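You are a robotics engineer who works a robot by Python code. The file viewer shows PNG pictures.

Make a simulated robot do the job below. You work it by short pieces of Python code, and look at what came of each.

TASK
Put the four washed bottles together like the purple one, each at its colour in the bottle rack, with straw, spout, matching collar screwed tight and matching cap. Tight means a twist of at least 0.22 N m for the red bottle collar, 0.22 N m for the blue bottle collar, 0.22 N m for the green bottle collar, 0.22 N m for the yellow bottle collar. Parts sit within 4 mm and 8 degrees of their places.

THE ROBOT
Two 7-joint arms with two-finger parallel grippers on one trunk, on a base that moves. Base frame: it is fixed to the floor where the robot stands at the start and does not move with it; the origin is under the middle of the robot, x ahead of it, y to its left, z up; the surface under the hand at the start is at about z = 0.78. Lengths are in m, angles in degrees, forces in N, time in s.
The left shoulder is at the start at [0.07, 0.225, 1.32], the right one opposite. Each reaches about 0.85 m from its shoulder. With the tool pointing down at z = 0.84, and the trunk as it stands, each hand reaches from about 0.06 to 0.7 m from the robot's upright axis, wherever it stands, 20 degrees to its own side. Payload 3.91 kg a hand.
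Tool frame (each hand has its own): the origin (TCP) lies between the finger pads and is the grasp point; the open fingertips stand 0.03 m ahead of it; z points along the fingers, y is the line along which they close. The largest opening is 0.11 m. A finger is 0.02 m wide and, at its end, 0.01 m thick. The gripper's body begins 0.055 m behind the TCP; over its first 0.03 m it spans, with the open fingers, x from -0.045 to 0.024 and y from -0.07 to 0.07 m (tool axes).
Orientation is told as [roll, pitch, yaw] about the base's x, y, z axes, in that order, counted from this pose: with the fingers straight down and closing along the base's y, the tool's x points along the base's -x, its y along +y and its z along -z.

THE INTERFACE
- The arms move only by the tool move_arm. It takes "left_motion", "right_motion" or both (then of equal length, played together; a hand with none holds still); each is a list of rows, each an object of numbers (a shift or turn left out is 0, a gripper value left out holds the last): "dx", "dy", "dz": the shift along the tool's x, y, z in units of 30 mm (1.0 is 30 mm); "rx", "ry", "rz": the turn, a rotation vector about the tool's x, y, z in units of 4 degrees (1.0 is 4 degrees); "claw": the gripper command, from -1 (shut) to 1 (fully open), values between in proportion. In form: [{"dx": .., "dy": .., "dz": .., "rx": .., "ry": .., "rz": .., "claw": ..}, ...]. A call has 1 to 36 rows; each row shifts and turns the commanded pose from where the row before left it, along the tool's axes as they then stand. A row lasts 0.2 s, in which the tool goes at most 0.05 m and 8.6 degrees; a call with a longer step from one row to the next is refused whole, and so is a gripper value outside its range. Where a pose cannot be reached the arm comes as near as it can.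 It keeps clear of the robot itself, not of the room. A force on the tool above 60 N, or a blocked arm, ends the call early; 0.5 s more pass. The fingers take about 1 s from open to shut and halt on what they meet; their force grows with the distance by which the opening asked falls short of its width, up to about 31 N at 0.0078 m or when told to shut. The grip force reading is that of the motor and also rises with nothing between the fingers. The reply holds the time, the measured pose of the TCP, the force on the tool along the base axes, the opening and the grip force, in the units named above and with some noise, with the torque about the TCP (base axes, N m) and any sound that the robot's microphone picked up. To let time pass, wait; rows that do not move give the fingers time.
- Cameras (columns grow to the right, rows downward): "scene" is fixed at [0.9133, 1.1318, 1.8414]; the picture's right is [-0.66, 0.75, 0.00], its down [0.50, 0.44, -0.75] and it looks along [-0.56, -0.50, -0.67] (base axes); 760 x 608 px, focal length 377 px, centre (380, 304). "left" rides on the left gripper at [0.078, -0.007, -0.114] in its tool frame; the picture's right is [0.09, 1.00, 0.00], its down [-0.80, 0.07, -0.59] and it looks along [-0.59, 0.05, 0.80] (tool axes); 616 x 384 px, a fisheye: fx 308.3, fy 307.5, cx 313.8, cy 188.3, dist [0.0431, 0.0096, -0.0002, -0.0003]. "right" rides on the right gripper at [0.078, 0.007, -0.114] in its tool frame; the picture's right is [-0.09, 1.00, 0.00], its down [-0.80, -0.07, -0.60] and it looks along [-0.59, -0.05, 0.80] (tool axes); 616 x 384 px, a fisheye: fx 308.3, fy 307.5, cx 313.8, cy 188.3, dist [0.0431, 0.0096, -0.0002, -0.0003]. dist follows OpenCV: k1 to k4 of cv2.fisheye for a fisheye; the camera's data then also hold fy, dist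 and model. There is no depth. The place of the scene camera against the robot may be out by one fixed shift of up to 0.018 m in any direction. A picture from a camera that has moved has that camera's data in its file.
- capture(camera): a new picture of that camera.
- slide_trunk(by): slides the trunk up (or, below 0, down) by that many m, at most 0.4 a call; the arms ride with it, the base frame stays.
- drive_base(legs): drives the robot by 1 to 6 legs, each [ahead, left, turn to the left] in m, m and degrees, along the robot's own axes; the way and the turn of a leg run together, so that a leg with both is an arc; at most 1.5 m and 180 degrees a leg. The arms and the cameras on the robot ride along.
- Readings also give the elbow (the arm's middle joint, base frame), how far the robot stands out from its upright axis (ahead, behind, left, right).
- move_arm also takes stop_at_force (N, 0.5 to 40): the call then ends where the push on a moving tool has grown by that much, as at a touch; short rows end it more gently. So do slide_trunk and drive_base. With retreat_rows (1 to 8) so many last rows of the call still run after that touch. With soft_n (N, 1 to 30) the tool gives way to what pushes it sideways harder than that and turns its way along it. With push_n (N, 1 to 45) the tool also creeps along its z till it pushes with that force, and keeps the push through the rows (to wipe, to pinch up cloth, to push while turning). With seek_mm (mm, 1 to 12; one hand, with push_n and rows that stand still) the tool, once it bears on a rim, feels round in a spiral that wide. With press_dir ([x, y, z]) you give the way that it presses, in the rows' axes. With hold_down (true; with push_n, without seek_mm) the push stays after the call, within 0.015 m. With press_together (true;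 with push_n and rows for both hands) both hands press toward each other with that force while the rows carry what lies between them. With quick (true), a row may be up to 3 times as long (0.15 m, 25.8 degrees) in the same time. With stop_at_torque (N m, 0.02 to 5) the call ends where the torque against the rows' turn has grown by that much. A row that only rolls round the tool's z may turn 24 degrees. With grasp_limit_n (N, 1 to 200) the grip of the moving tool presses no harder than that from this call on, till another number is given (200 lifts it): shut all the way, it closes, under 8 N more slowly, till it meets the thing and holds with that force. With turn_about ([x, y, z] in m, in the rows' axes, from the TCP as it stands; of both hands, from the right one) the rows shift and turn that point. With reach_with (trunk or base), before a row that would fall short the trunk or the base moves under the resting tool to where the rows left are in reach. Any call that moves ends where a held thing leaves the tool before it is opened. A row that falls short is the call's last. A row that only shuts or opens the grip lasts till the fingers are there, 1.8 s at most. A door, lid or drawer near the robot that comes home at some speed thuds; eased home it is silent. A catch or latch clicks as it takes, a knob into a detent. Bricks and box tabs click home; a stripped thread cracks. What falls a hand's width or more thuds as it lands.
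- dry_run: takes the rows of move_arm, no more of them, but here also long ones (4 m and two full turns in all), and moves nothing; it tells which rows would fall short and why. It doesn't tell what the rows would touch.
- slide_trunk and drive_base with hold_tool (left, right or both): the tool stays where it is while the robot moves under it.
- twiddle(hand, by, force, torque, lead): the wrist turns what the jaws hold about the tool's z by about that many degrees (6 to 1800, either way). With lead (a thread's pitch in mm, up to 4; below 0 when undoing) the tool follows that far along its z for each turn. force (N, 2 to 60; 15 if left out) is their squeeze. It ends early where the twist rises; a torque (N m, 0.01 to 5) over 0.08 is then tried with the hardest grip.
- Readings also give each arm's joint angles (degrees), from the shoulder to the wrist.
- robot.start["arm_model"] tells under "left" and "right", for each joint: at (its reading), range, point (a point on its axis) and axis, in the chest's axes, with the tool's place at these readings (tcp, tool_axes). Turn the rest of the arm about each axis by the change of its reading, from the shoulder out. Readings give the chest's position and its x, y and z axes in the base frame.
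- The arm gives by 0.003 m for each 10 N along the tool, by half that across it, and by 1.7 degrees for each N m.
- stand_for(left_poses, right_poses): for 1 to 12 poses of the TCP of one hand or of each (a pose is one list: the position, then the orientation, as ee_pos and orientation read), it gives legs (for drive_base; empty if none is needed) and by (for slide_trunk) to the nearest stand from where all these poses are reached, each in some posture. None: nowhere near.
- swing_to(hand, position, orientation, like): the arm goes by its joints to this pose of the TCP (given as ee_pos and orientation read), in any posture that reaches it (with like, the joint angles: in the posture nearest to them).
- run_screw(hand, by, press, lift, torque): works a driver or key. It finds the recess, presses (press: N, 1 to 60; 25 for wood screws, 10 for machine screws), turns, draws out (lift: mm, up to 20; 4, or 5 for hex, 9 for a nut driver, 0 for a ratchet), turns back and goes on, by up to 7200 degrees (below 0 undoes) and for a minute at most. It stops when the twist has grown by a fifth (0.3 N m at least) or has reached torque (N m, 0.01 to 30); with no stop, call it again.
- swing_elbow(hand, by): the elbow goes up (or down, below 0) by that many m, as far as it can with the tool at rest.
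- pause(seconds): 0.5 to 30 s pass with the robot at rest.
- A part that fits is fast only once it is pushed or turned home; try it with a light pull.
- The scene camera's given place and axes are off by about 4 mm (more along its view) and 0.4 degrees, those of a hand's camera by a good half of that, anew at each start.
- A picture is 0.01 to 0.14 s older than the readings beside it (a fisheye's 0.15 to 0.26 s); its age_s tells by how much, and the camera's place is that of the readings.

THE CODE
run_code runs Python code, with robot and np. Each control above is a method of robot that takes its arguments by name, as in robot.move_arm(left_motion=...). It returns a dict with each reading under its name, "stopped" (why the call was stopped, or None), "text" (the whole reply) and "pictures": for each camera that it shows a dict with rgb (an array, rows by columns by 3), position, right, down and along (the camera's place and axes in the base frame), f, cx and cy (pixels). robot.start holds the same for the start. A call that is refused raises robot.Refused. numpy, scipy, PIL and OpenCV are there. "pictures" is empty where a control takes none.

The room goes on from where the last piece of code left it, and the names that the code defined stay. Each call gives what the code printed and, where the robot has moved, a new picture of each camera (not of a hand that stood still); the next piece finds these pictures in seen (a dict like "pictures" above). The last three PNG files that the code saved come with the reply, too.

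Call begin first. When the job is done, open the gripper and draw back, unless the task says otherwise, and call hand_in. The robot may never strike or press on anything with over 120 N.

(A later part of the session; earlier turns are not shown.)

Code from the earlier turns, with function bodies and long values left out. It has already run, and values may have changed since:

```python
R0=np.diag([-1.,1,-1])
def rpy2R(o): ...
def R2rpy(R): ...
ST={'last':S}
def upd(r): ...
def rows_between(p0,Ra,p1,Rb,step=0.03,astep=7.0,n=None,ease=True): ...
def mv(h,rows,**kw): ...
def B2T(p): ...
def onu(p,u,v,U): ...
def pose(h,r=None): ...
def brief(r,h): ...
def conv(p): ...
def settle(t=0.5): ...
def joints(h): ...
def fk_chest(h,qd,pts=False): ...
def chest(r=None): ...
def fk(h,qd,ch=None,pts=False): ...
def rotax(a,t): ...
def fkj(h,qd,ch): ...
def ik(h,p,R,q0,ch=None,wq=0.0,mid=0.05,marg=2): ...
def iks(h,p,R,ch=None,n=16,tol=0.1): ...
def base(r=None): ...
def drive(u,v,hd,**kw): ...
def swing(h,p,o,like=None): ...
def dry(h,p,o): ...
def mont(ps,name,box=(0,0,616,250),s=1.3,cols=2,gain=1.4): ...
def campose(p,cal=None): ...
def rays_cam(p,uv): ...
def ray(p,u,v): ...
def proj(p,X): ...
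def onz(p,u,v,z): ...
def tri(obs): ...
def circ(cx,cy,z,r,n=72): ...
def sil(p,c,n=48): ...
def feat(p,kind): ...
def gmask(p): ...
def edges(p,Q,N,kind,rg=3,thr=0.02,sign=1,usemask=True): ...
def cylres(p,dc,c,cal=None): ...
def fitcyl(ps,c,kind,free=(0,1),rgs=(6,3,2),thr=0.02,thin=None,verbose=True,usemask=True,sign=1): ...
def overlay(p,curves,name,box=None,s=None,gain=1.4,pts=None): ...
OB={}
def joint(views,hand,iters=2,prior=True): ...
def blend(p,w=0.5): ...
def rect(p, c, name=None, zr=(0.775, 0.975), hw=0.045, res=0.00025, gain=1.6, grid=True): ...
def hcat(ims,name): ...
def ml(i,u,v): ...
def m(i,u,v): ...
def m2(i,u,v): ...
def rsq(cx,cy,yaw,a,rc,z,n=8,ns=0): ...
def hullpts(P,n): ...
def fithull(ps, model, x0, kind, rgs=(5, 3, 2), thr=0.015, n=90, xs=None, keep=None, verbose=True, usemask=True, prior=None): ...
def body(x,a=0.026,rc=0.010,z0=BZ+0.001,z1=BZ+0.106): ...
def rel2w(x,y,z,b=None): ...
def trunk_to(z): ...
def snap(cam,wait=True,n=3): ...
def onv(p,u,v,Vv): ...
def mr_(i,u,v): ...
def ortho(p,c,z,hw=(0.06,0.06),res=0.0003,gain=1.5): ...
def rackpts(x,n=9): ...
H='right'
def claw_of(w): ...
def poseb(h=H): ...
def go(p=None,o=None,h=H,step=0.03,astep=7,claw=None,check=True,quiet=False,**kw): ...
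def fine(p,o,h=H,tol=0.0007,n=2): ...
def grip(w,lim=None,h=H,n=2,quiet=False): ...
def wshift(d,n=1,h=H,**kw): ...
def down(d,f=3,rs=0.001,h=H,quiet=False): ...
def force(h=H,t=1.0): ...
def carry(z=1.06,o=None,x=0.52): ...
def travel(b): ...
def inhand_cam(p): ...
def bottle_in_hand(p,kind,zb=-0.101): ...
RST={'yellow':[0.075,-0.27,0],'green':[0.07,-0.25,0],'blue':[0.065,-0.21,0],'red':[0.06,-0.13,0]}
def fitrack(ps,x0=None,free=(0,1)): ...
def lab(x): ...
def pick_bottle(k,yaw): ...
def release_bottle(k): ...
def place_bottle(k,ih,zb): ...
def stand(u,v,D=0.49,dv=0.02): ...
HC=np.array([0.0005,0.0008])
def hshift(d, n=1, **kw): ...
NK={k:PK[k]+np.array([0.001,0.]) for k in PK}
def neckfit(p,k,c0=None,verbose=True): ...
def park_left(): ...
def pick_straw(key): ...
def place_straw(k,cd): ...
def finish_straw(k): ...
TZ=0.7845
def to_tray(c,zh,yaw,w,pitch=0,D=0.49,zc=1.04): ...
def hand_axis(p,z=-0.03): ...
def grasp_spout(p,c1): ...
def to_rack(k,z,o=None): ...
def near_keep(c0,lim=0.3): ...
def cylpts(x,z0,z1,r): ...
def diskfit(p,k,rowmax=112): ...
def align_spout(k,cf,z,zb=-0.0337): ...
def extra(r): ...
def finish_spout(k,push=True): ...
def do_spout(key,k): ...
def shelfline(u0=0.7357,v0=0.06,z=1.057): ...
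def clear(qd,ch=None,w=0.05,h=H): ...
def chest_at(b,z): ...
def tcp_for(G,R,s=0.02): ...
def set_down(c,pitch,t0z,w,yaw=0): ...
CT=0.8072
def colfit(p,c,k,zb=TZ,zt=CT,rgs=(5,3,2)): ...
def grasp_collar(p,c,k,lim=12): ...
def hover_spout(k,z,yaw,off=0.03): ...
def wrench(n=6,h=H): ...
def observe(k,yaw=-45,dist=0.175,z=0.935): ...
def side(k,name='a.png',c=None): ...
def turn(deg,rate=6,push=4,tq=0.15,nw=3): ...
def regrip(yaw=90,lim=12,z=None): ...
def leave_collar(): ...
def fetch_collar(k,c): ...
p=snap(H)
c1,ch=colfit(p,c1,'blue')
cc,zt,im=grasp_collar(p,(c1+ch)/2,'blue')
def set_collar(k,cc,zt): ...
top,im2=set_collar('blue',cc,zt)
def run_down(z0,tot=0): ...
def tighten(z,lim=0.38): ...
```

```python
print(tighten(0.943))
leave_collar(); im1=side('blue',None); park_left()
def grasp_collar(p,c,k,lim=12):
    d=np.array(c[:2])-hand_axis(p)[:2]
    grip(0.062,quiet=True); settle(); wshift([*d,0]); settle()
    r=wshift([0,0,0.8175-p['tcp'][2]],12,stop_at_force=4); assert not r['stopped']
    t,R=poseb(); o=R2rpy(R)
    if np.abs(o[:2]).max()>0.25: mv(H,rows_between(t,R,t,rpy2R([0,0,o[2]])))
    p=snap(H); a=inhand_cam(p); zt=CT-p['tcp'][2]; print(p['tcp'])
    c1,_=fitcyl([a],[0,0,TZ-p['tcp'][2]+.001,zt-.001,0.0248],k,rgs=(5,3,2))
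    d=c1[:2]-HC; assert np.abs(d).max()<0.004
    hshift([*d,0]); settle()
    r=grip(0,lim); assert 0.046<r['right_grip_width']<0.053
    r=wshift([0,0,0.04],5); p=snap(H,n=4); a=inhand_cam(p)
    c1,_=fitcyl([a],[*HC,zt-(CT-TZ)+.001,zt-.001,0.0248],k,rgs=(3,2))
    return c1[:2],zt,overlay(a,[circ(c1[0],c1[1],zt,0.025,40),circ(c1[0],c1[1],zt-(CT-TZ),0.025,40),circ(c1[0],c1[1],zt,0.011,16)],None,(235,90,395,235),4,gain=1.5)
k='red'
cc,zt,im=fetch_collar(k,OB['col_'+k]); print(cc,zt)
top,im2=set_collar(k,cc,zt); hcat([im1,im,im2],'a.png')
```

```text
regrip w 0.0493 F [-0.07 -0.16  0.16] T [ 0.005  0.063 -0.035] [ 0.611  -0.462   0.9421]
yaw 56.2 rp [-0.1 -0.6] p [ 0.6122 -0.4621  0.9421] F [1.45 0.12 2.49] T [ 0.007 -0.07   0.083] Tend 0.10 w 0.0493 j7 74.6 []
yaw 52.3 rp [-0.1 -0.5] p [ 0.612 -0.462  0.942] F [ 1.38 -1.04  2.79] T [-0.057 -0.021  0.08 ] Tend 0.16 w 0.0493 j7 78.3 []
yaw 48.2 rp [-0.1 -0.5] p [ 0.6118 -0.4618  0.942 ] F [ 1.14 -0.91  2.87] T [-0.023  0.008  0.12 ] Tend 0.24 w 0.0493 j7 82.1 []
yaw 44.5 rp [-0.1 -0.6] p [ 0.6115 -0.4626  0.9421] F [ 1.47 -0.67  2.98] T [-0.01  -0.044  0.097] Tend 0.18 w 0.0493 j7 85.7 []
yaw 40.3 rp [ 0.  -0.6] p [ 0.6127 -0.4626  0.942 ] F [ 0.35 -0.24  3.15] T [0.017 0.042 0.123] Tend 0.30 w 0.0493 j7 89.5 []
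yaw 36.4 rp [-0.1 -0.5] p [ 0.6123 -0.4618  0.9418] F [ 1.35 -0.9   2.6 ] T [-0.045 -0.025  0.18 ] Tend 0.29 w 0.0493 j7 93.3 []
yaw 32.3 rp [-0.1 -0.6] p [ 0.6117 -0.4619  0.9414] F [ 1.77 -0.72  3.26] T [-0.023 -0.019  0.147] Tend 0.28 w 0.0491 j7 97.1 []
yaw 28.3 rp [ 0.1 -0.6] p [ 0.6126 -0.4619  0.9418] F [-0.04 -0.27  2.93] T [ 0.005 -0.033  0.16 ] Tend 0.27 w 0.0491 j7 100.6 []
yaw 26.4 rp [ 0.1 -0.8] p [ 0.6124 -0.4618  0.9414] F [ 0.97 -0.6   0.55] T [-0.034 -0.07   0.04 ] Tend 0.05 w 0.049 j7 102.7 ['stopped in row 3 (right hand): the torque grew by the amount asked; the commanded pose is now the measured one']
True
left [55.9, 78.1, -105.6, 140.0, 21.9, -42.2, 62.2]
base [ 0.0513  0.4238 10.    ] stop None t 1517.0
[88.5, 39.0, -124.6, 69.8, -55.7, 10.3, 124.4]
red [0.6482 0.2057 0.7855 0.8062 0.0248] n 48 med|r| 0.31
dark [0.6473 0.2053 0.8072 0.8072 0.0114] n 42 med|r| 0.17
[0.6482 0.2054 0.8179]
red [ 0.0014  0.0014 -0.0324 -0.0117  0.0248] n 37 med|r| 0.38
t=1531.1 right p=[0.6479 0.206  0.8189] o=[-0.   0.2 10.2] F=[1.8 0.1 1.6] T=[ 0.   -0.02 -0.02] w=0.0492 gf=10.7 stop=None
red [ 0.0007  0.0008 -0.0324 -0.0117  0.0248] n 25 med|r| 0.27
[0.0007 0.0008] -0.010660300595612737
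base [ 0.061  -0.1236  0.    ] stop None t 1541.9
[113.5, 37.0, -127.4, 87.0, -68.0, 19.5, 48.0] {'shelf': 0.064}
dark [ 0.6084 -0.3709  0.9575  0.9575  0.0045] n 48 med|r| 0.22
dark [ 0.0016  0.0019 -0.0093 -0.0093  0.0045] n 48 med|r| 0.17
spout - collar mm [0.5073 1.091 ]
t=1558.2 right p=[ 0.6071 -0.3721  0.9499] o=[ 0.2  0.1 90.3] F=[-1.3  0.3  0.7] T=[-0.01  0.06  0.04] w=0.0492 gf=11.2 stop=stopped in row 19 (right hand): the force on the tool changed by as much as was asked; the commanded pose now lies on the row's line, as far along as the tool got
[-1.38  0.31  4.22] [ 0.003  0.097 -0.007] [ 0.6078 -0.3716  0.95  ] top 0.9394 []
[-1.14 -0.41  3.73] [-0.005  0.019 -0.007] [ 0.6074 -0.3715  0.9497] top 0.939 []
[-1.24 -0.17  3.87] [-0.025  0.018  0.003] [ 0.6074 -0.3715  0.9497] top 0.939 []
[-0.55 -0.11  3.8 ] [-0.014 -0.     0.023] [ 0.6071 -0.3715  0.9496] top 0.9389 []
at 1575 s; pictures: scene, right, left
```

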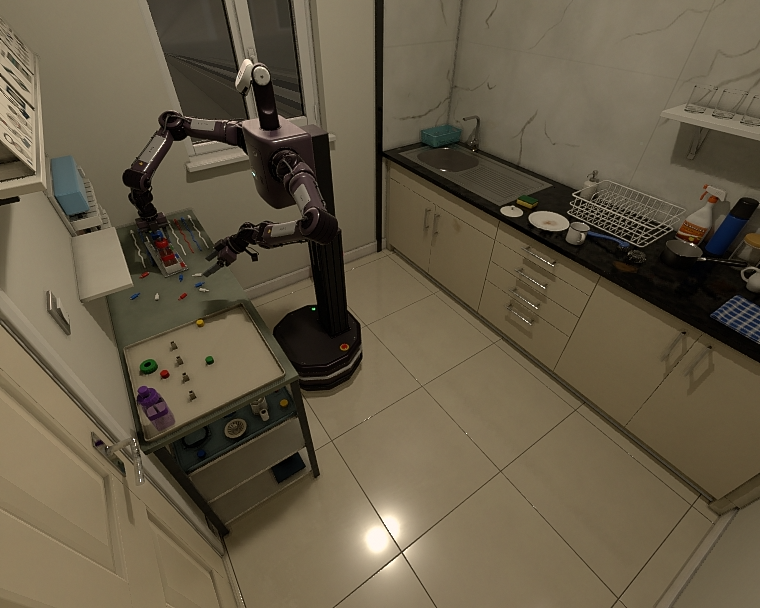

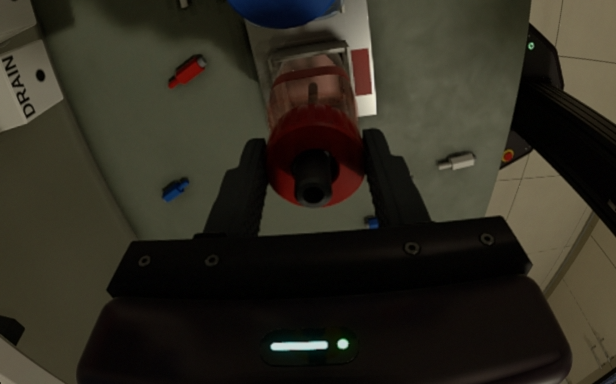

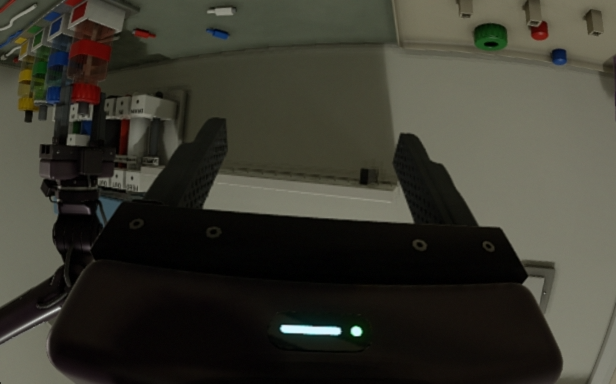

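```python
hcat([im1,im2],'b.png')
import io,contextlib
buf=io.StringIO()
with contextlib.redirect_stdout(buf): tot=run_down(0.9485)
ls=buf.getvalue().split('\n'); print('\n'.join(ls[:3]+ls[7::4]+ls[-4:]))
```

```text
yaw 50.5 rp [-0.1  0.2] p [ 0.6075 -0.3715  0.9497] F [-0.74 -0.45  3.46] T [0.034 0.029 0.025] Tend 0.03 w 0.0492 j7 83.0 []
yaw 10.5 rp [-0.1 -0.1] p [ 0.6065 -0.3713  0.9494] F [-0.56 -0.37  3.61] T [ 0.011 -0.002  0.05 ] Tend 0.05 w 0.0492 j7 120.4 []
yaw -29.7 rp [-0.1  0. ] p [ 0.6069 -0.3712  0.9486] F [-0.92  0.22  4.36] T [-0.043  0.025  0.03 ] Tend 0.03 w 0.0492 j7 158.2 []
regrip w 0.0488 F [-0.26 -0.22  0.  ] T [-0.051  0.018  0.025] [ 0.6068 -0.3715  0.9466]
regrip w 0.0494 F [-0.5   0.26  2.  ] T [-0.001  0.005  0.02 ] [ 0.6072 -0.3713  0.9462]
regrip w 0.0485 F [ 0.33 -0.03 -0.03] T [ 0.01  -0.018  0.01 ] [ 0.6075 -0.3713  0.9438]
regrip w 0.0485 F [ 0.37  0.28 -0.21] T [ 0.011 -0.044  0.015] [ 0.6073 -0.3702  0.9435]
total 720.4
yaw 10.0 rp [0. 0.] p [ 0.6072 -0.3719  0.9429] F [ 0.27 -0.58  3.9 ] T [ 0.004 -0.015  0.03 ] Tend 0.01 w 0.0484 j7 119.3 []
yaw -29.9 rp [-0.1  0.2] p [ 0.6071 -0.3716  0.9426] F [ 0.12 -0.18  3.96] T [ 0.029 -0.054  0.095] Tend 0.15 w 0.0484 j7 156.9 []
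total 720.4
at 1693 s; pictures: scene, right, b.png
```

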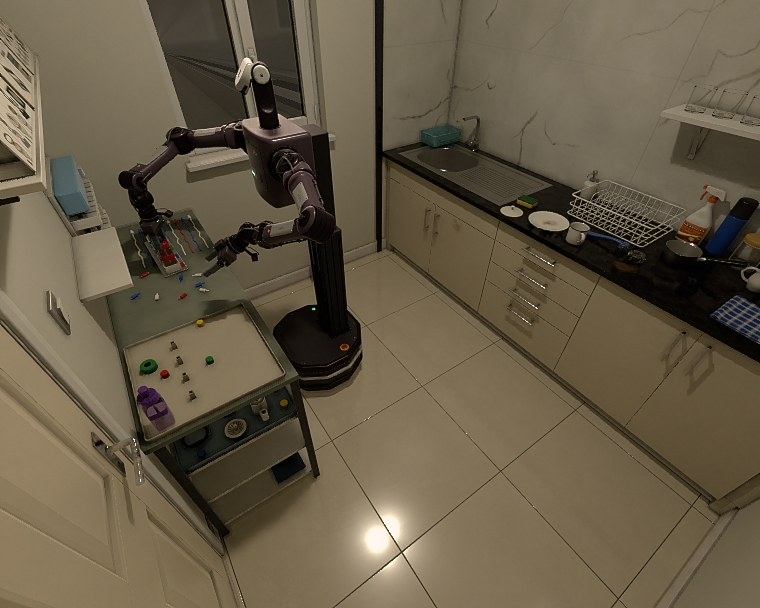

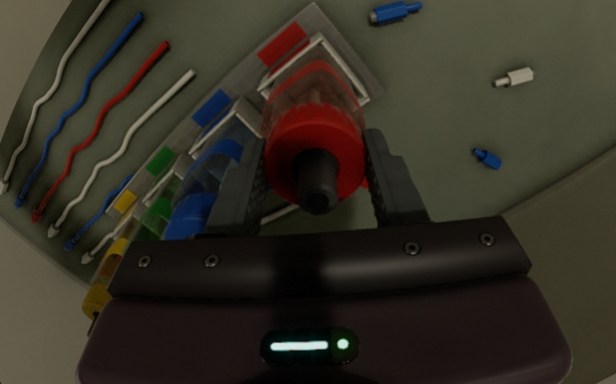

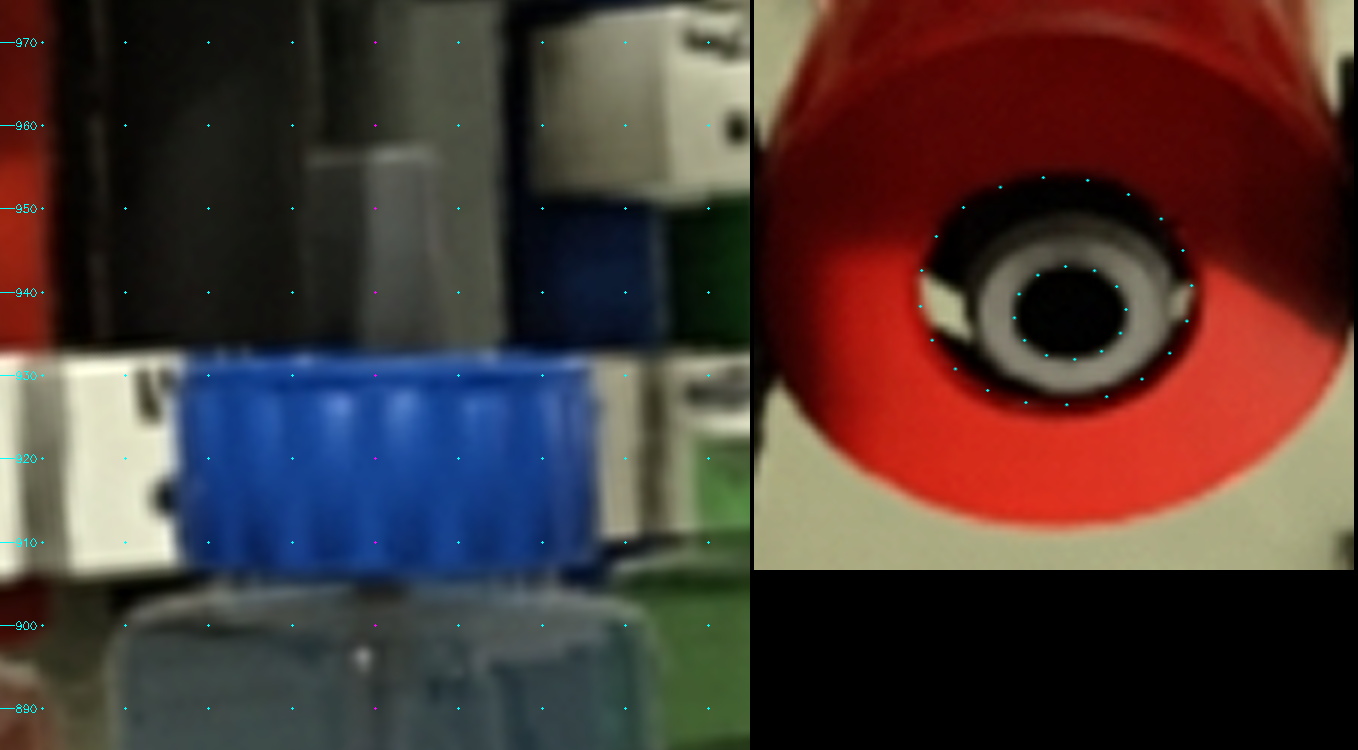

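```python
regrip(60,28,0.943)
upd(robot.move_arm(right_motion=[{}]*6,push_n=3))
def tz(r): return float(B2T(r['right_torque'])[2])
def creep(deg,n,tq=None,rest=4):
    kw={} if tq is None else dict(stop_at_torque=tq)
    r=upd(robot.move_arm(right_motion=[dict(rz=float(deg/n/4))]*n,**kw)); T=[tz(r)]; y=[R2rpy(pose(H)[1])[2]]; t0=r['time_s']
    for i in range(rest): T.append(tz(settle())); y.append(R2rpy(pose(H)[1])[2])
    print('yaw',np.round([y[0],y[-1]],1),'T',np.round(T,2),'w',r['right_grip_width'],extra(r)); return r,T
for i in range(14):
    r,T=creep(2,8,0.3)
    if r['stopped'] or T[0]>0.33: break
```

```text
regrip w 0.0488 F [-0.32  0.08  1.95] T [0.082 0.062 0.   ] [ 0.6071 -0.3722  0.9439]
yaw [58.3 58.2] T [0.09 0.05 0.08 0.09 0.02] w 0.0488 []
yaw [56.4 56.2] T [0.09 0.05 0.07 0.08 0.09] w 0.0488 []
yaw [54.2 54.2] T [0.14 0.11 0.07 0.07 0.05] w 0.0488 []
yaw [52.5 52.4] T [ 0.13  0.06  0.08  0.08 -0.01] w 0.0488 []
yaw [50.3 50.1] T [0.11 0.07 0.09 0.06 0.04] w 0.0488 []
yaw [48.5 48.1] T [0.21 0.12 0.08 0.09 0.07] w 0.0488 []
yaw [46.4 46.3] T [0.17 0.12 0.07 0.07 0.07] w 0.0488 []
yaw [44.3 44.2] T [0.18 0.15 0.09 0.11 0.08] w 0.0488 []
yaw [42.6 42.3] T [0.19 0.21 0.11 0.1  0.11] w 0.0488 []
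yaw [40.4 40.2] T [0.26 0.09 0.09 0.09 0.1 ] w 0.0488 []
yaw [38.4 38.3] T [0.17 0.14 0.16 0.12 0.1 ] w 0.0488 []
yaw [36.6 36.3] T [0.25 0.17 0.14 0.14 0.14] w 0.0488 []
yaw [34.4 34.2] T [0.23 0.14 0.17 0.13 0.11] w 0.0488 []
yaw [32.4 32.3] T [0.21 0.13 0.13 0.1  0.14] w 0.0488 []
at 1761 s; pictures: scene, right
```

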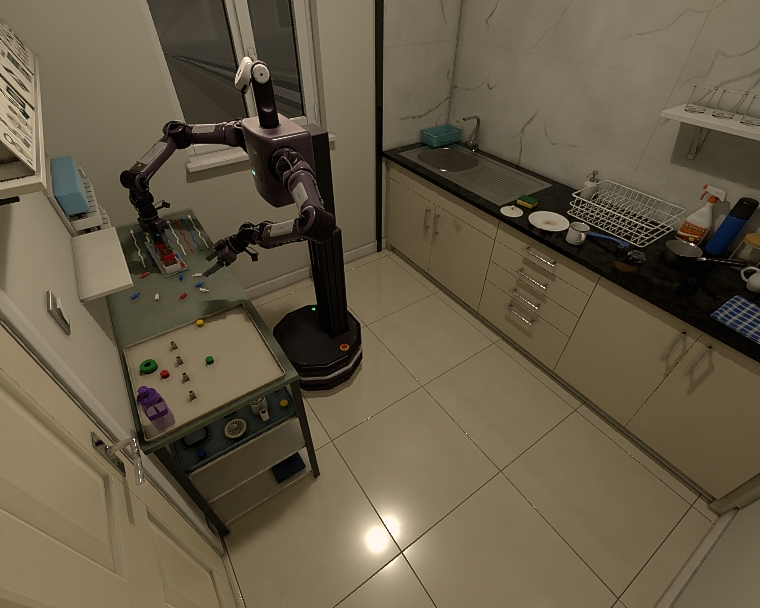

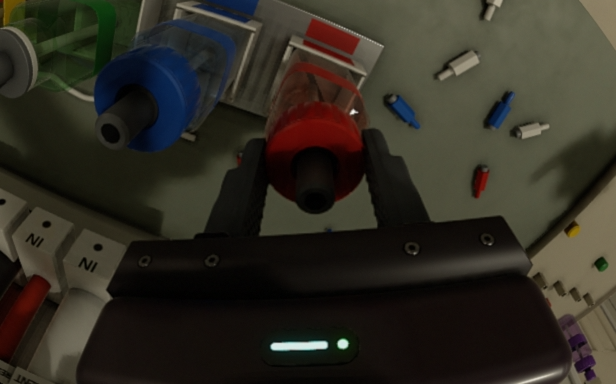

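```python
for i in range(16):
    r,T=creep(2.5,8,0.4)
    if r['stopped'] or T[0]>0.48 or np.mean(T[2:])>0.24: break
```

```text
yaw [30.  29.6] T [0.26 0.2  0.19 0.15 0.14] w 0.0488 []
yaw [27.6 27.2] T [0.31 0.24 0.19 0.17 0.14] w 0.0488 []
yaw [25.2 24.7] T [0.35 0.27 0.18 0.19 0.16] w 0.0488 []
yaw [22.9 22.3] T [0.47 0.27 0.22 0.25 0.18] w 0.0488 []
yaw [20.6 20. ] T [0.43 0.28 0.21 0.2  0.18] w 0.0488 []
yaw [17.8 17.8] T [0.35 0.27 0.2  0.23 0.18] w 0.0488 []
yaw [15.5 15. ] T [0.45 0.33 0.2  0.24 0.22] w 0.0488 []
yaw [13.  12.8] T [0.43 0.27 0.24 0.23 0.2 ] w 0.0488 []
yaw [10.6 10.3] T [0.5  0.34 0.26 0.25 0.25] w 0.0488 []
at 1805 s; pictures: scene, right
```

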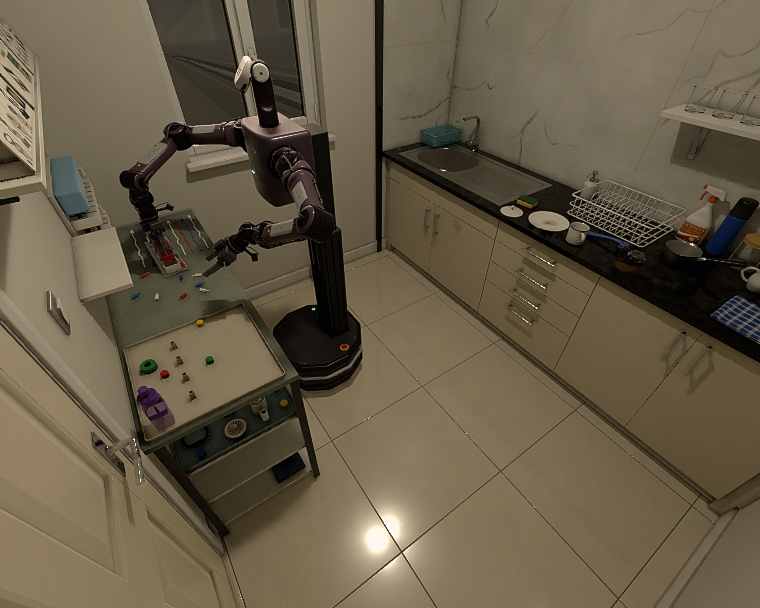

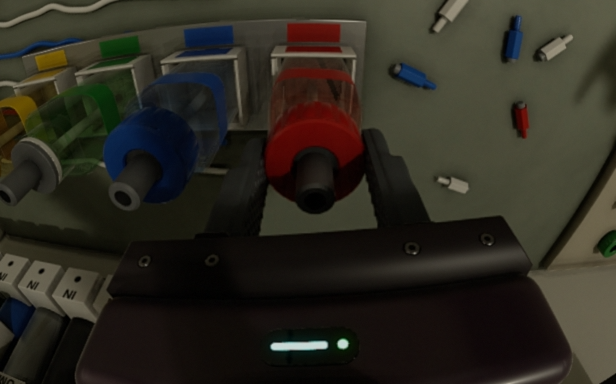

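```python
print([round(tz(settle(1.0)),2) for i in range(6)])
upd(robot.move_arm(right_motion=[dict(rz=-0.02)])); wshift([0,0,0.0008]); leave_collar()
def retighten(k):
    t,R=poseb(); go([t[0],t[1],1.03],[0,0,30],quiet=True)
    if abs(base()[1]-RST[k][1])>0.03: carry(z=1.03); travel(RST[k])
    go([*NK[k],1.02],[0,0,60],claw=claw_of(0.062),quiet=True); go([*NK[k],0.98],[0,0,60],step=0.015,quiet=True)
    p=snap(H,n=4); c1,_=fitcyl([p],[*NK[k],0.9095,0.9312,0.0248],k,rgs=(4,3,2)); d=c1[:2]-hand_axis(p)[:2]; assert np.abs(d).max()<0.005
    wshift([*d,0]); settle(); r=wshift([0,0,0.943-p['tcp'][2]],10,stop_at_force=4); assert not r['stopped']
    p=snap(H); a=inhand_cam(p); z=p['tcp'][2]; c1,_=fitcyl([a],[*HC,0.9095-z,0.9312-z,0.0248],k,rgs=(4,3,2)); d=c1[:2]-HC; assert np.abs(d).max()<0.003
    hshift([*d,0]); settle(); r=grip(0,28); print(wrench(2))
    upd(robot.move_arm(right_motion=[{}]*6,push_n=3))
    return final_tighten()
def final_tighten():
    hist=[]
    for i in range(26):
        r,T=creep(2.5,8,0.45,rest=3); hist.append(T[0])
        if r['stopped'] or T[0]>0.52 or (len(hist)>1 and np.mean(hist[-2:])>0.455) or (len(hist)>3 and T[0]<max(hist)-0.2): break
    upd(robot.move_arm(right_motion=[dict(rz=-0.02)])); wshift([0,0,0.0008]); leave_collar()
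retighten('blue')
```

```text
[0.22, 0.21, 0.21, 0.17, 0.22, 0.22]
base [ 0.0658 -0.2059  0.2   ] stop None t 1821.1
blue [ 0.6124 -0.4607  0.9095  0.9312  0.0248] n 37 med|r| 0.35
blue [ 0.0023  0.0007 -0.0347 -0.013   0.0248] n 36 med|r| 0.63
t=1831.8 right p=[ 0.6128 -0.4605  0.9436] o=[ 0.4  0.  60.2] F=[-0.5 -1.3  0.5] T=[-0.1  -0.01  0.03] w=0.0486 gf=30.9 stop=None
(array([-0.31, -0.9 ,  0.12]), array([-0.107,  0.055,  0.045]))
yaw [58.2 57.6] T [0.29 0.21 0.21 0.14] w 0.0486 []
yaw [55.5 55.2] T [0.45 0.24 0.2  0.16] w 0.0486 []
yaw [53.1 52.6] T [0.48 0.27 0.18 0.17] w 0.0486 []
at 1852 s; pictures: scene, right, left
```

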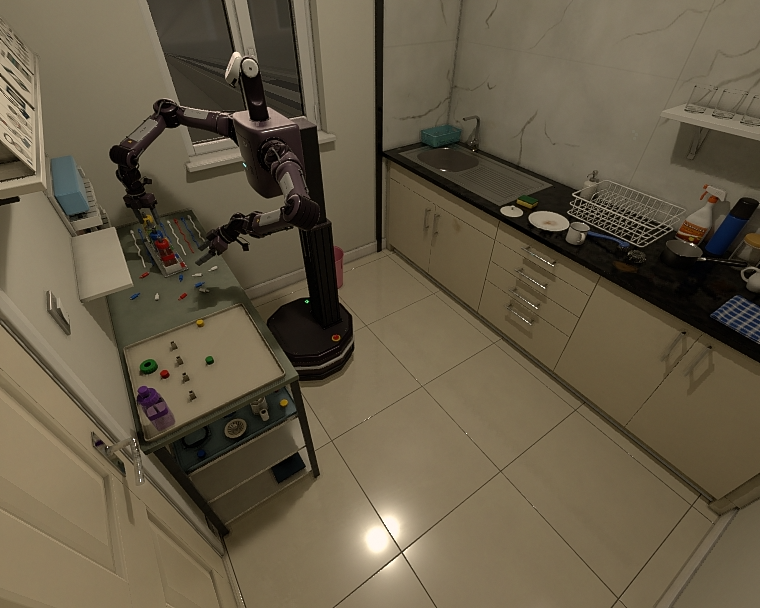

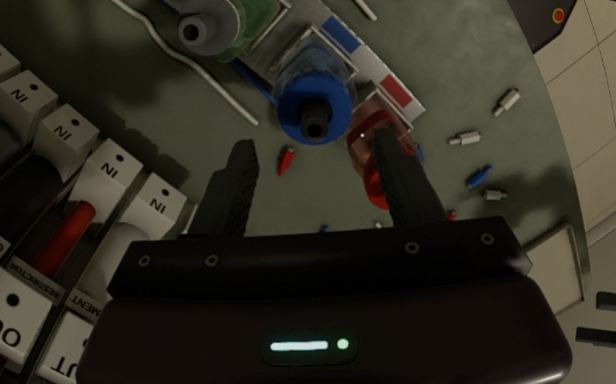

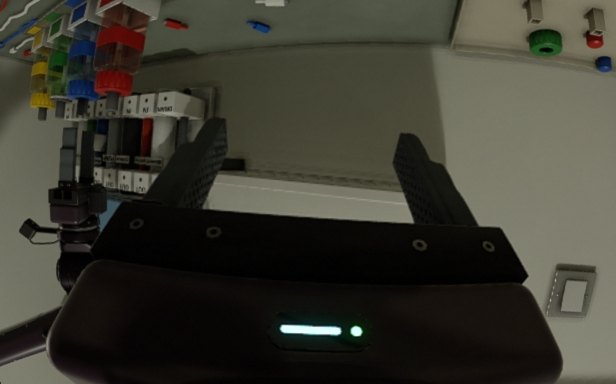

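```python
retighten('yellow')
```

```text
base [ 0.0749 -0.2702 -0.1   ] stop None t 1857.6
yellow [ 0.6256 -0.6397  0.9095  0.9312  0.0248] n 34 med|r| 0.55
yellow [-0.0005  0.0012 -0.0328 -0.0111  0.0248] n 31 med|r| 0.38
t=1869.0 right p=[ 0.6257 -0.6399  0.9427] o=[ 0.2  0.1 60. ] F=[ 0.4 -0.6 -0.4] T=[-0.03 -0.02  0.02] w=0.049 gf=31.1 stop=None
(array([-0.18, -0.18,  0.09]), array([-0.01 ,  0.039, -0.015]))
yaw [58.1 57.7] T [0.3  0.18 0.14 0.08] w 0.049 []
yaw [55.6 55.3] T [0.29 0.2  0.2  0.15] w 0.049 []
yaw [53.  52.9] T [0.24 0.13 0.12 0.14] w 0.049 []
yaw [50.6 50.3] T [0.37 0.22 0.17 0.18] w 0.049 []
yaw [48.2 47.7] T [0.47 0.31 0.18 0.21] w 0.049 []
yaw [45.6 45.3] T [0.4  0.24 0.2  0.18] w 0.049 []
yaw [43.3 43. ] T [0.3  0.25 0.21 0.18] w 0.049 []
yaw [41.  40.5] T [0.45 0.31 0.23 0.22] w 0.049 []
yaw [38.5 38. ] T [0.37 0.3  0.21 0.22] w 0.049 []
yaw [36.  35.6] T [0.47 0.33 0.24 0.24] w 0.049 []
yaw [33.5 33. ] T [0.6  0.4  0.3  0.24] w 0.049 []
at 1922 s; pictures: scene, right, left
```

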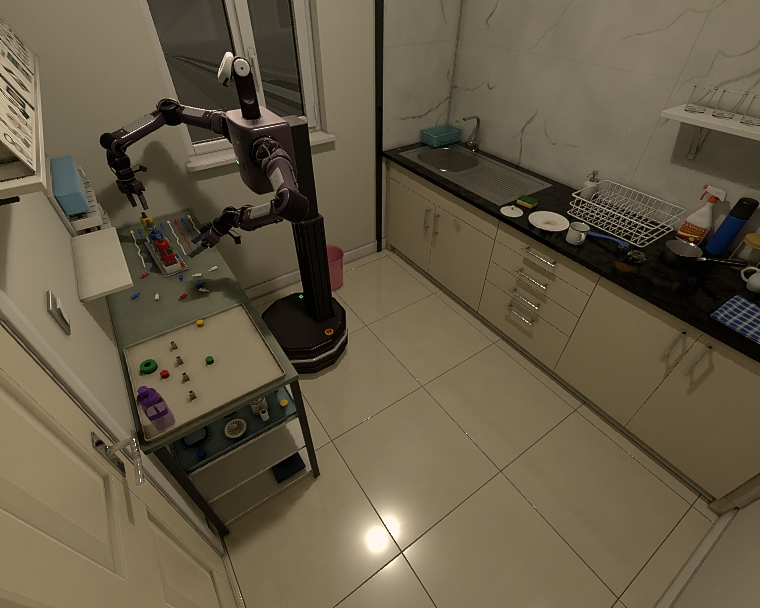

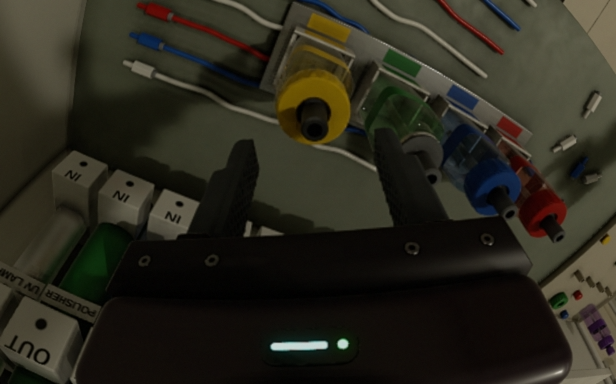

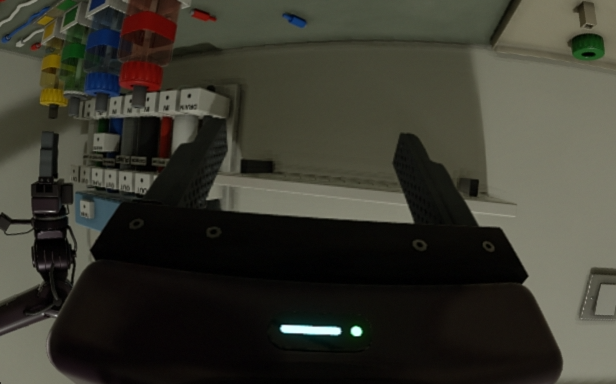

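```python
c=OB['col_green']; b=[0.075,0.40,45]; R=rpy2R([0,0,0]); qd=np.array([95,70,-115,75,-60,0,130.])
for G in ([0.70,0.26,0.95],[c[0],c[1],0.86],[c[0],c[1],0.8175]):
    qd,e=ik(H,np.array(G),R,qd,chest_at(b,1.27),wq=0.0005); print('  ',np.round(G,3),qd.round(0),round(e,2),clear(qd,chest_at(b,1.27),0.065))
carry(z=1.04); travel([0.075,0.40,0]); travel(b); trunk_to(1.27)
go([0.70,0.27,0.97],[0,0,10],claw=claw_of(0.07)); print(joints(H),clear(joints(H)))
go([0.75,0.23,0.88],[0,0,5],step=0.02); print(joints(H),clear(joints(H)),B2T(ST['last']['right_elbow']))
qd,e=ik(H,np.array([c[0],c[1],0.86]),R,joints(H),wq=0.0005,mid=0); print(qd,e,clear(qd))
```

```text
[0.7  0.26 0.95] [ 79.  95. -90.  97. -79.  -0. 137.] 0.0 {'purple': 0.099}
   [0.804 0.193 0.86 ] [ 67.  78. -95.  55. -65.  11. 115.] 0.0 {'shelf': 0.06, 'wall': 0.034, 'switch': 0.048}
   [0.804 0.193 0.818] [ 59.  73. -91.  48. -60.  13. 114.] 0.0 {'shelf': 0.083, 'wall': 0.034, 'switch': 0.063}
base [ 0.0797  0.3932 -0.5   ] stop None t 1928.0
base [ 0.0725  0.398  45.8   ] stop None t 1931.0
Traceback (most recent call last):
  File "code91", line 6, in <module>
    go([0.70,0.27,0.97],[0,0,10],claw=claw_of(0.07)); print(joints(H),clear(joints(H)))
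    ~~^^^^^^^^^^^^^^^^^^^^^^^^^^^^^^^^^^^^^^^^^^^^^^
  File "code30", line 15, in go
    if 'every row' not in d['text']: raise RuntimeError('unreachable: '+d['text'])
                                     ^^^^^^^^^^^^^^^^^^^^^^^^^^^^^^^^^^^^^^^^^^^^^
RuntimeError: unreachable: right hand would fall short: row 11, 12, 13 (row 11: joint 3, 5 at its end (1 is at the shoulder); short by 0.021 m and 3.0 degrees; another posture of the arm reaches the last pose; with reach_with the robot looks for a place from which the rows are in reach)
at 1933 s; pictures: scene, right, left
```

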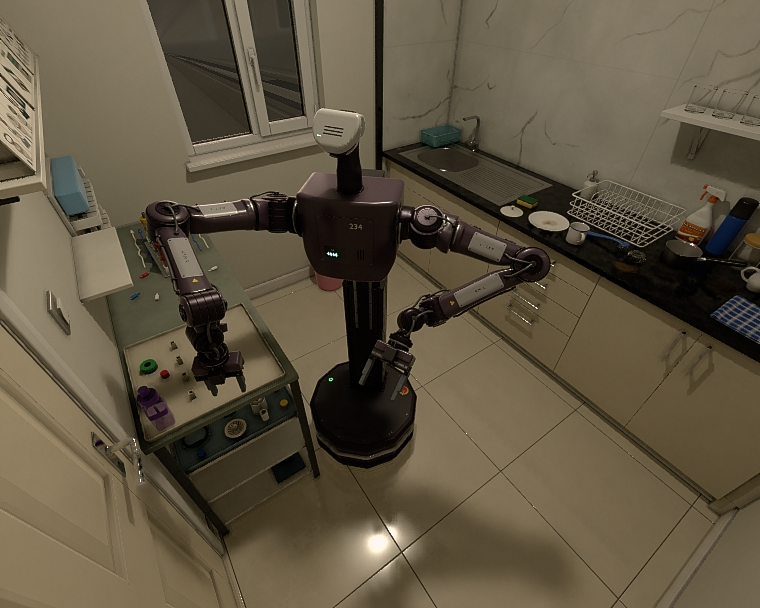

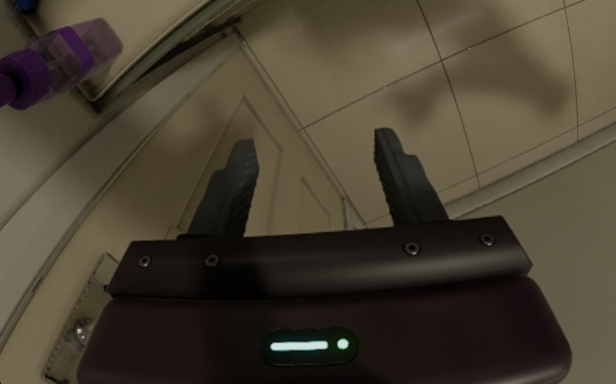

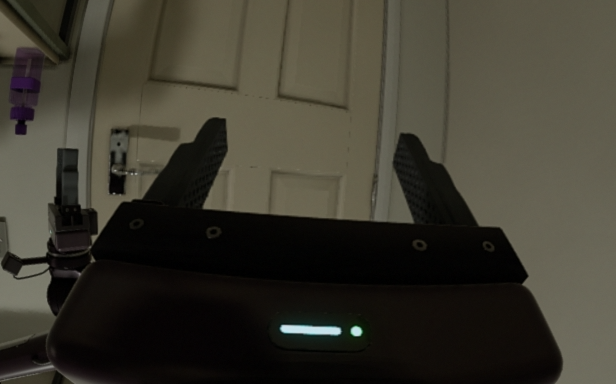

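```python
print(joints(H),B2T(ST['last']['right_elbow']))
r=upd(robot.swing_elbow(hand=H,by=-0.07)); print(joints(H),B2T(r['right_elbow']),r['stopped'])
go([0.68,0.36,0.94],[0,0,25],claw=claw_of(0.07)); print(joints(H),clear(joints(H)))
go([0.75,0.24,0.88],[0,0,5],step=0.02); print(joints(H),clear(joints(H)),B2T(ST['last']['right_elbow']))
qd,e=ik(H,np.array([c[0],c[1],0.86]),R,joints(H),wq=0.0005,mid=0); print(qd,e,clear(qd))
```

```text
[110.4, 41.7, -119.2, 93.7, -73.8, 14.0, 120.2] [0.5702 0.3226 1.3468]
[101.5, 44.2, -105.7, 91.8, -82.0, 7.9, 117.1] [0.5792 0.3177 1.31  ] None
t=1936.9 right p=[0.6805 0.3587 0.9385] o=[-0.2 -0.1 25. ] F=[ 0.1 -0.4 -1.4] T=[ 0.   -0.01 -0.01] w=0.0701 gf=0.0 stop=None
[109.1, 83.3, -123.0, 100.2, -75.8, -0.6, 126.9] {'purple': 0.071}
t=1939.8 right p=[0.7511 0.2413 0.8799] o=[ 0.2 -0.2  4.9] F=[ 0.7 -0.1 -0.3] T=[-0.    0.01 -0.02] w=0.0701 gf=0.0 stop=None
[99.4, 87.0, -124.5, 78.4, -65.0, 5.4, 123.3] {'shelf': 0.098, 'wall': 0.087, 'switch': 0.079} [0.5188 0.1086 1.2663]
[  90.7387   77.0445 -127.4443   56.7431  -58.1551   19.1755  120.9083] 6.70320414438413e-05 {'shelf': 0.06, 'wall': 0.034, 'switch': 0.049}
at 1940 s; pictures: scene, right
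```

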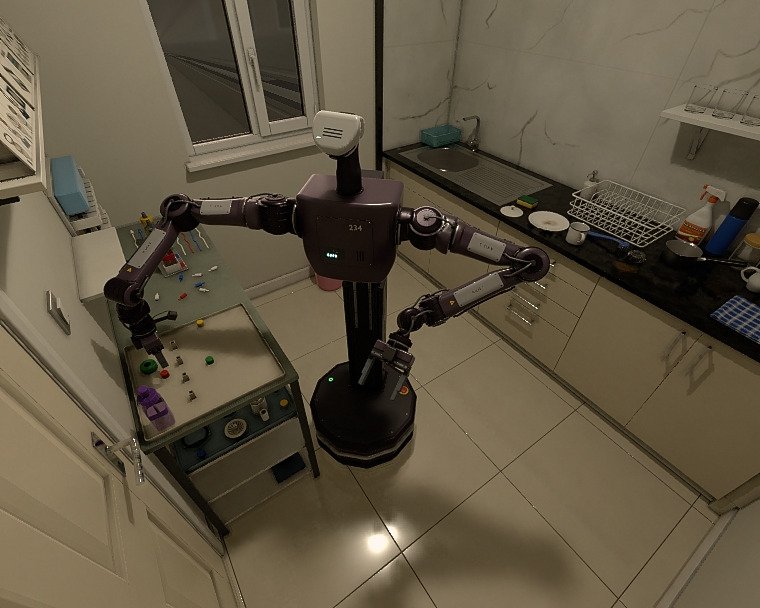

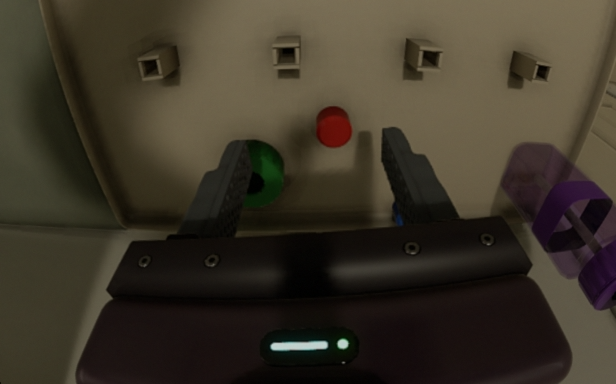

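```python
k='green'
r=go([c[0],c[1],0.86],[0,0,0],step=0.015,stop_at_force=6); assert not r['stopped']; print(clear(joints(H)))
p=snap(H); c1,ch=colfit(p,c,k)
cc,zt,im=grasp_collar(p,c1,k); print(cc,zt)
go([0.75,0.24,0.89],[0,0,5],step=0.02,quiet=True); go([0.68,0.36,0.94],[0,0,25],quiet=True); print(joints(H))
drive(-0.03,0.40,base()[2]); trunk_to(1.30); carry(z=1.02); print(joints(H))
top,im2=set_collar(k,cc,zt); hcat([im,im2],'a.png')
```

```text
t=1944.3 right p=[0.8033 0.1936 0.8591] o=[-0.1  0.4 -0.3] F=[-0.1  1.4  0.7] T=[0.03 0.03 0.03] w=0.0701 gf=0.1 stop=None
{'shelf': 0.057, 'wall': 0.037, 'switch': 0.052}
green [0.8025 0.1918 0.7855 0.8062 0.0248] n 42 med|r| 0.32
dark [0.8031 0.1918 0.8072 0.8072 0.0119] n 39 med|r| 0.12
[0.8007 0.191  0.8178]
green [ 0.0022  0.001  -0.0323 -0.0116  0.0248] n 41 med|r| 0.45
t=1954.4 right p=[0.8025 0.1919 0.8181] o=[-0.1 -0.2 -0.1] F=[-0.   0.2  0.6] T=[-0.01 -0.02  0.03] w=0.0491 gf=11.9 stop=None
green [ 0.0001  0.0007 -0.0323 -0.0116  0.0248] n 23 med|r| 0.25
[0.0001 0.0007] -0.010557213162407542
[95.9, 83.8, -109.5, 99.5, -76.4, -1.7, 126.1]
base [-0.028   0.4007 45.4   ] stop None t 1962.7
[106.2, 43.2, -115.9, 92.2, -74.6, 10.9, 118.2]
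base [ 0.0664 -0.2396 -0.2   ] stop None t 1976.1
[114.5, 41.3, -131.5, 82.5, -67.6, 20.7, 38.6] {'purifier': 0.09}
dark [ 0.6208 -0.5506  0.9575  0.9575  0.0045] n 39 med|r| 0.18
dark [ 0.0015  0.0002 -0.0104 -0.0104  0.0045] n 48 med|r| 0.14
spout - collar mm [ 1.073  -0.4169]
t=1994.5 right p=[ 0.6208 -0.5504  0.9493] o=[ 0.1  0.3 90. ] F=[-1.   0.9  0.2] T=[-0.04  0.1   0.01] w=0.0491 gf=11.8 stop=stopped in row 22 (right hand): the force on the tool changed by as much as was asked; the commanded pose now lies on the row's line, as far along as the tool got
[-1.96 -1.    4.05] [-0.021  0.125 -0.003] [ 0.6212 -0.5499  0.9491] top 0.9386 []
[-0.84 -0.36  3.7 ] [0.024 0.04  0.003] [ 0.6203 -0.5508  0.9489] top 0.9383 []
[-0.84 -0.37  4.05] [-0.013  0.024 -0.007] [ 0.6203 -0.5511  0.9484] top 0.9378 []
[-0.95 -0.54  3.57] [ 0.017  0.028 -0.003] [ 0.6203 -0.5511  0.9484] top 0.9378 []
[-0.51 -0.    3.75] [ 0.011 -0.031  0.023] [ 0.6198 -0.551   0.9479] top 0.9374 []
at 2015 s; pictures: scene, right, left, a.png
```

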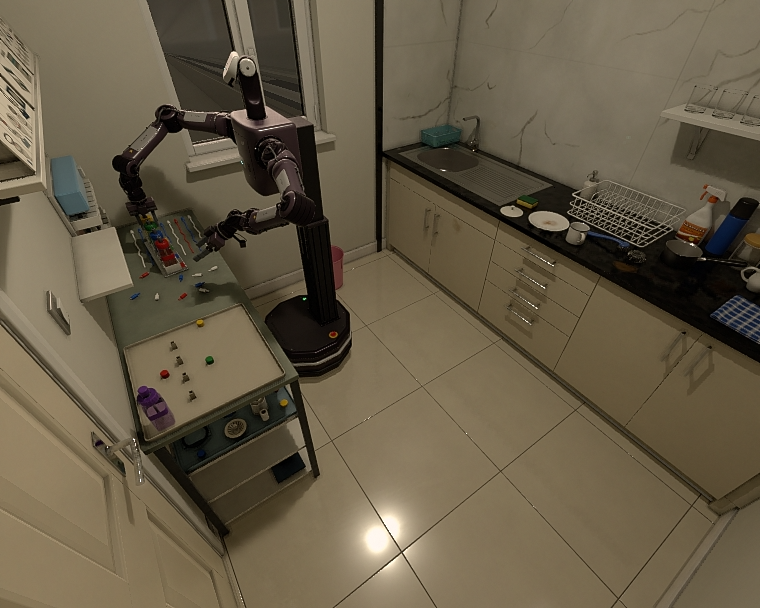

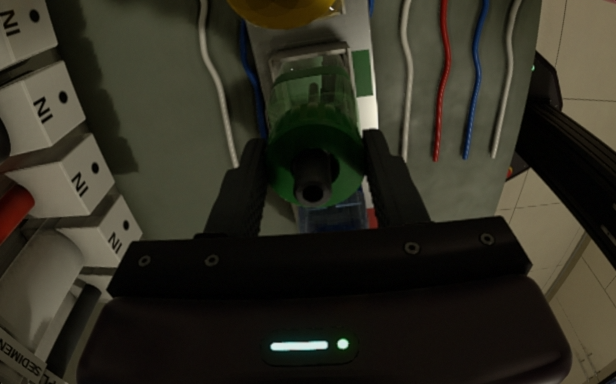

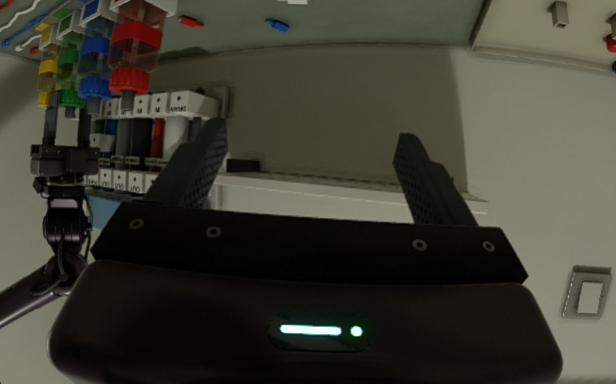

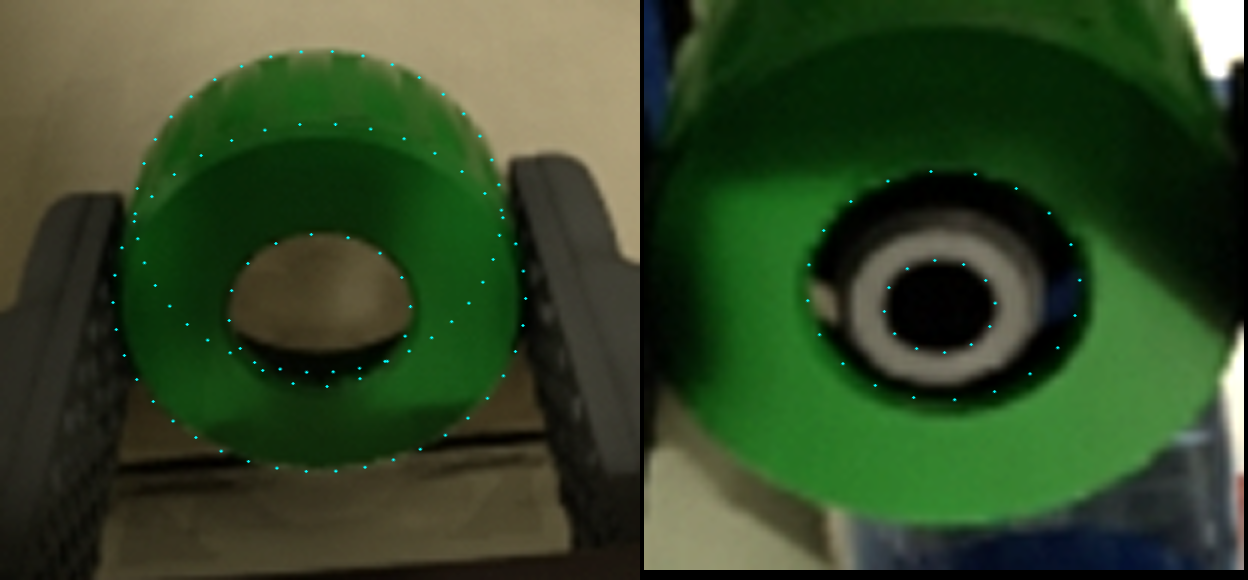

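```python
buf=io.StringIO()
try:
    with contextlib.redirect_stdout(buf): tot=run_down(0.9485)
finally:
    ls=buf.getvalue().split('\n'); print('\n'.join(ls[:3]+ls[7::4]+ls[-4:]))
assert 690<tot<760
def final_tighten():
    hist=[]
    for i in range(28):
        r,T=creep(2.5,8,0.45,rest=4); hist.append(T[0])
        if r['stopped'] or T[0]>0.58 or np.mean(T[2:])>0.245 or (len(hist)>3 and T[0]<max(hist)-0.25): break
    upd(robot.move_arm(right_motion=[dict(rz=-0.02)])); wshift([0,0,0.0008]); leave_collar()
regrip(70,28,0.943); upd(robot.move_arm(right_motion=[{}]*6,push_n=3))
final_tighten()
print('blue'); retighten('blue')
```

```text
yaw 49.8 rp [-0.3  0.1] p [ 0.6192 -0.5507  0.9479] F [-0.36 -0.11  3.97] T [ 0.006 -0.004  0.025] Tend 0.08 w 0.0491 j7 73.1 []
yaw 10.0 rp [-0.3 -0.2] p [ 0.6192 -0.5505  0.9473] F [-0.96 -0.21  3.97] T [0.031 0.018 0.04 ] Tend -0.01 w 0.0491 j7 110.3 []
yaw -30.2 rp [-0.2  0. ] p [ 0.6193 -0.5505  0.9466] F [-0.21  0.35  4.06] T [0.027 0.017 0.04 ] Tend 0.02 w 0.0491 j7 147.8 []
regrip w 0.0492 F [-0.11 -0.34 -0.1 ] T [-0.015 -0.004  0.03 ] [ 0.6204 -0.5511  0.945 ]
regrip w 0.0489 F [0.07 0.05 0.03] T [0.019 0.005 0.015] [ 0.6193 -0.5516  0.9454]
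regrip w 0.048 F [0.58 0.64 2.13] T [-0.008 -0.007 -0.01 ] [ 0.6192 -0.5505  0.9427]
regrip w 0.0491 F [0.55 0.2  2.16] T [ 0.016 -0.022  0.005] [ 0.6199 -0.5509  0.9446]
total 715.1
yaw 10.1 rp [ 0. -0.] p [ 0.6199 -0.552   0.9437] F [0.6  0.67 2.46] T [ 0.022 -0.025  0.035] Tend 0.04 w 0.049 j7 109.5 []
yaw -24.0 rp [0.2 0.1] p [ 0.6199 -0.5522  0.9435] F [-0.    0.46 -0.13] T [ 0.038 -0.027  0.02 ] Tend 0.00 w 0.049 j7 141.6 ['stopped in row 15 (right hand): the torque grew by the amount asked; the commanded pose is now the measured one']
total 715.1

regrip w 0.0478 F [-0.03  0.08 -0.04] T [ 0.     0.    -0.005] [ 0.6195 -0.5507  0.9433]
yaw [67.7 67.7] T [0.12 0.06 0.07 0.06 0.02] w 0.0478 []
yaw [65.7 65.5] T [0.11 0.04 0.04 0.04 0.03] w 0.0478 []
yaw [62.9 62.7] T [0.12 0.07 0.06 0.09 0.03] w 0.0478 []
yaw [60.4 60.2] T [0.11 0.1  0.03 0.1  0.06] w 0.0478 []
yaw [57.9 57.8] T [0.18 0.11 0.06 0.08 0.05] w 0.0478 []
yaw [55.7 55.4] T [0.19 0.09 0.08 0.08 0.12] w 0.0478 []
yaw [53.5 53. ] T [0.21 0.11 0.1  0.08 0.07] w 0.0478 []
yaw [50.7 50.4] T [0.2  0.14 0.09 0.07 0.09] w 0.0478 []
yaw [48.4 48.1] T [0.22 0.14 0.13 0.09 0.1 ] w 0.0478 []
yaw [45.9 45.5] T [0.34 0.16 0.14 0.16 0.07] w 0.0478 []
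yaw [43.6 43.1] T [0.27 0.2  0.14 0.1  0.15] w 0.0478 []
yaw [41.2 40.7] T [0.3  0.17 0.18 0.13 0.1 ] w 0.0478 []
yaw [38.5 38.1] T [0.34 0.2  0.19 0.15 0.13] w 0.0478 []
yaw [35.8 35.7] T [0.26 0.16 0.17 0.15 0.16] w 0.0477 []
yaw [33.7 33.1] T [0.4  0.23 0.18 0.16 0.2 ] w 0.0477 []
yaw [31.1 30.8] T [0.28 0.2  0.23 0.18 0.16] w 0.0477 []
yaw [28.8 28.2] T [0.4  0.23 0.29 0.2  0.18] w 0.0477 []
yaw [26.  25.9] T [0.34 0.24 0.17 0.22 0.2 ] w 0.0477 []
yaw [23.8 23.5] T [0.33 0.27 0.21 0.26 0.22] w 0.0477 []
yaw [21.3 20.9] T [0.51 0.3  0.24 0.2  0.17] w 0.0477 []
yaw [18.9 18.5] T [0.48 0.31 0.21 0.23 0.22] w 0.0477 []
yaw [16.6 16.1] T [0.51 0.32 0.3  0.26 0.22] w 0.0477 []
blue
blue [ 0.6122 -0.4596  0.9095  0.9312  0.0248] n 35 med|r| 0.52
blue [ 0.0003 -0.0002 -0.0325 -0.0108  0.0248] n 28 med|r| 0.44
t=2257.7 right p=[ 0.6136 -0.4624  0.9423] o=[ 0.1  0.  60.1] F=[-1.   1.2 -0.1] T=[0.05 0.09 0.05] w=0.0486 gf=30.6 stop=None
(array([-0.55,  0.68, -0.13]), array([0.074, 0.075, 0.045]))
yaw [58.4 58.1] T [0.25 0.23 0.23 0.2  0.17] w 0.0486 []
yaw [56.  55.7] T [0.38 0.28 0.19 0.21 0.21] w 0.0486 []
yaw [53.6 53.1] T [0.52 0.27 0.23 0.21 0.21] w 0.0486 []
yaw [51.1 50.6] T [0.47 0.37 0.22 0.19 0.21] w 0.0486 []
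yaw [48.7 48.3] T [0.42 0.26 0.2  0.2  0.26] w 0.0486 []
yaw [46.2 45.8] T [0.47 0.31 0.27 0.21 0.26] w 0.0486 []
at 2294 s; pictures: scene, right
```

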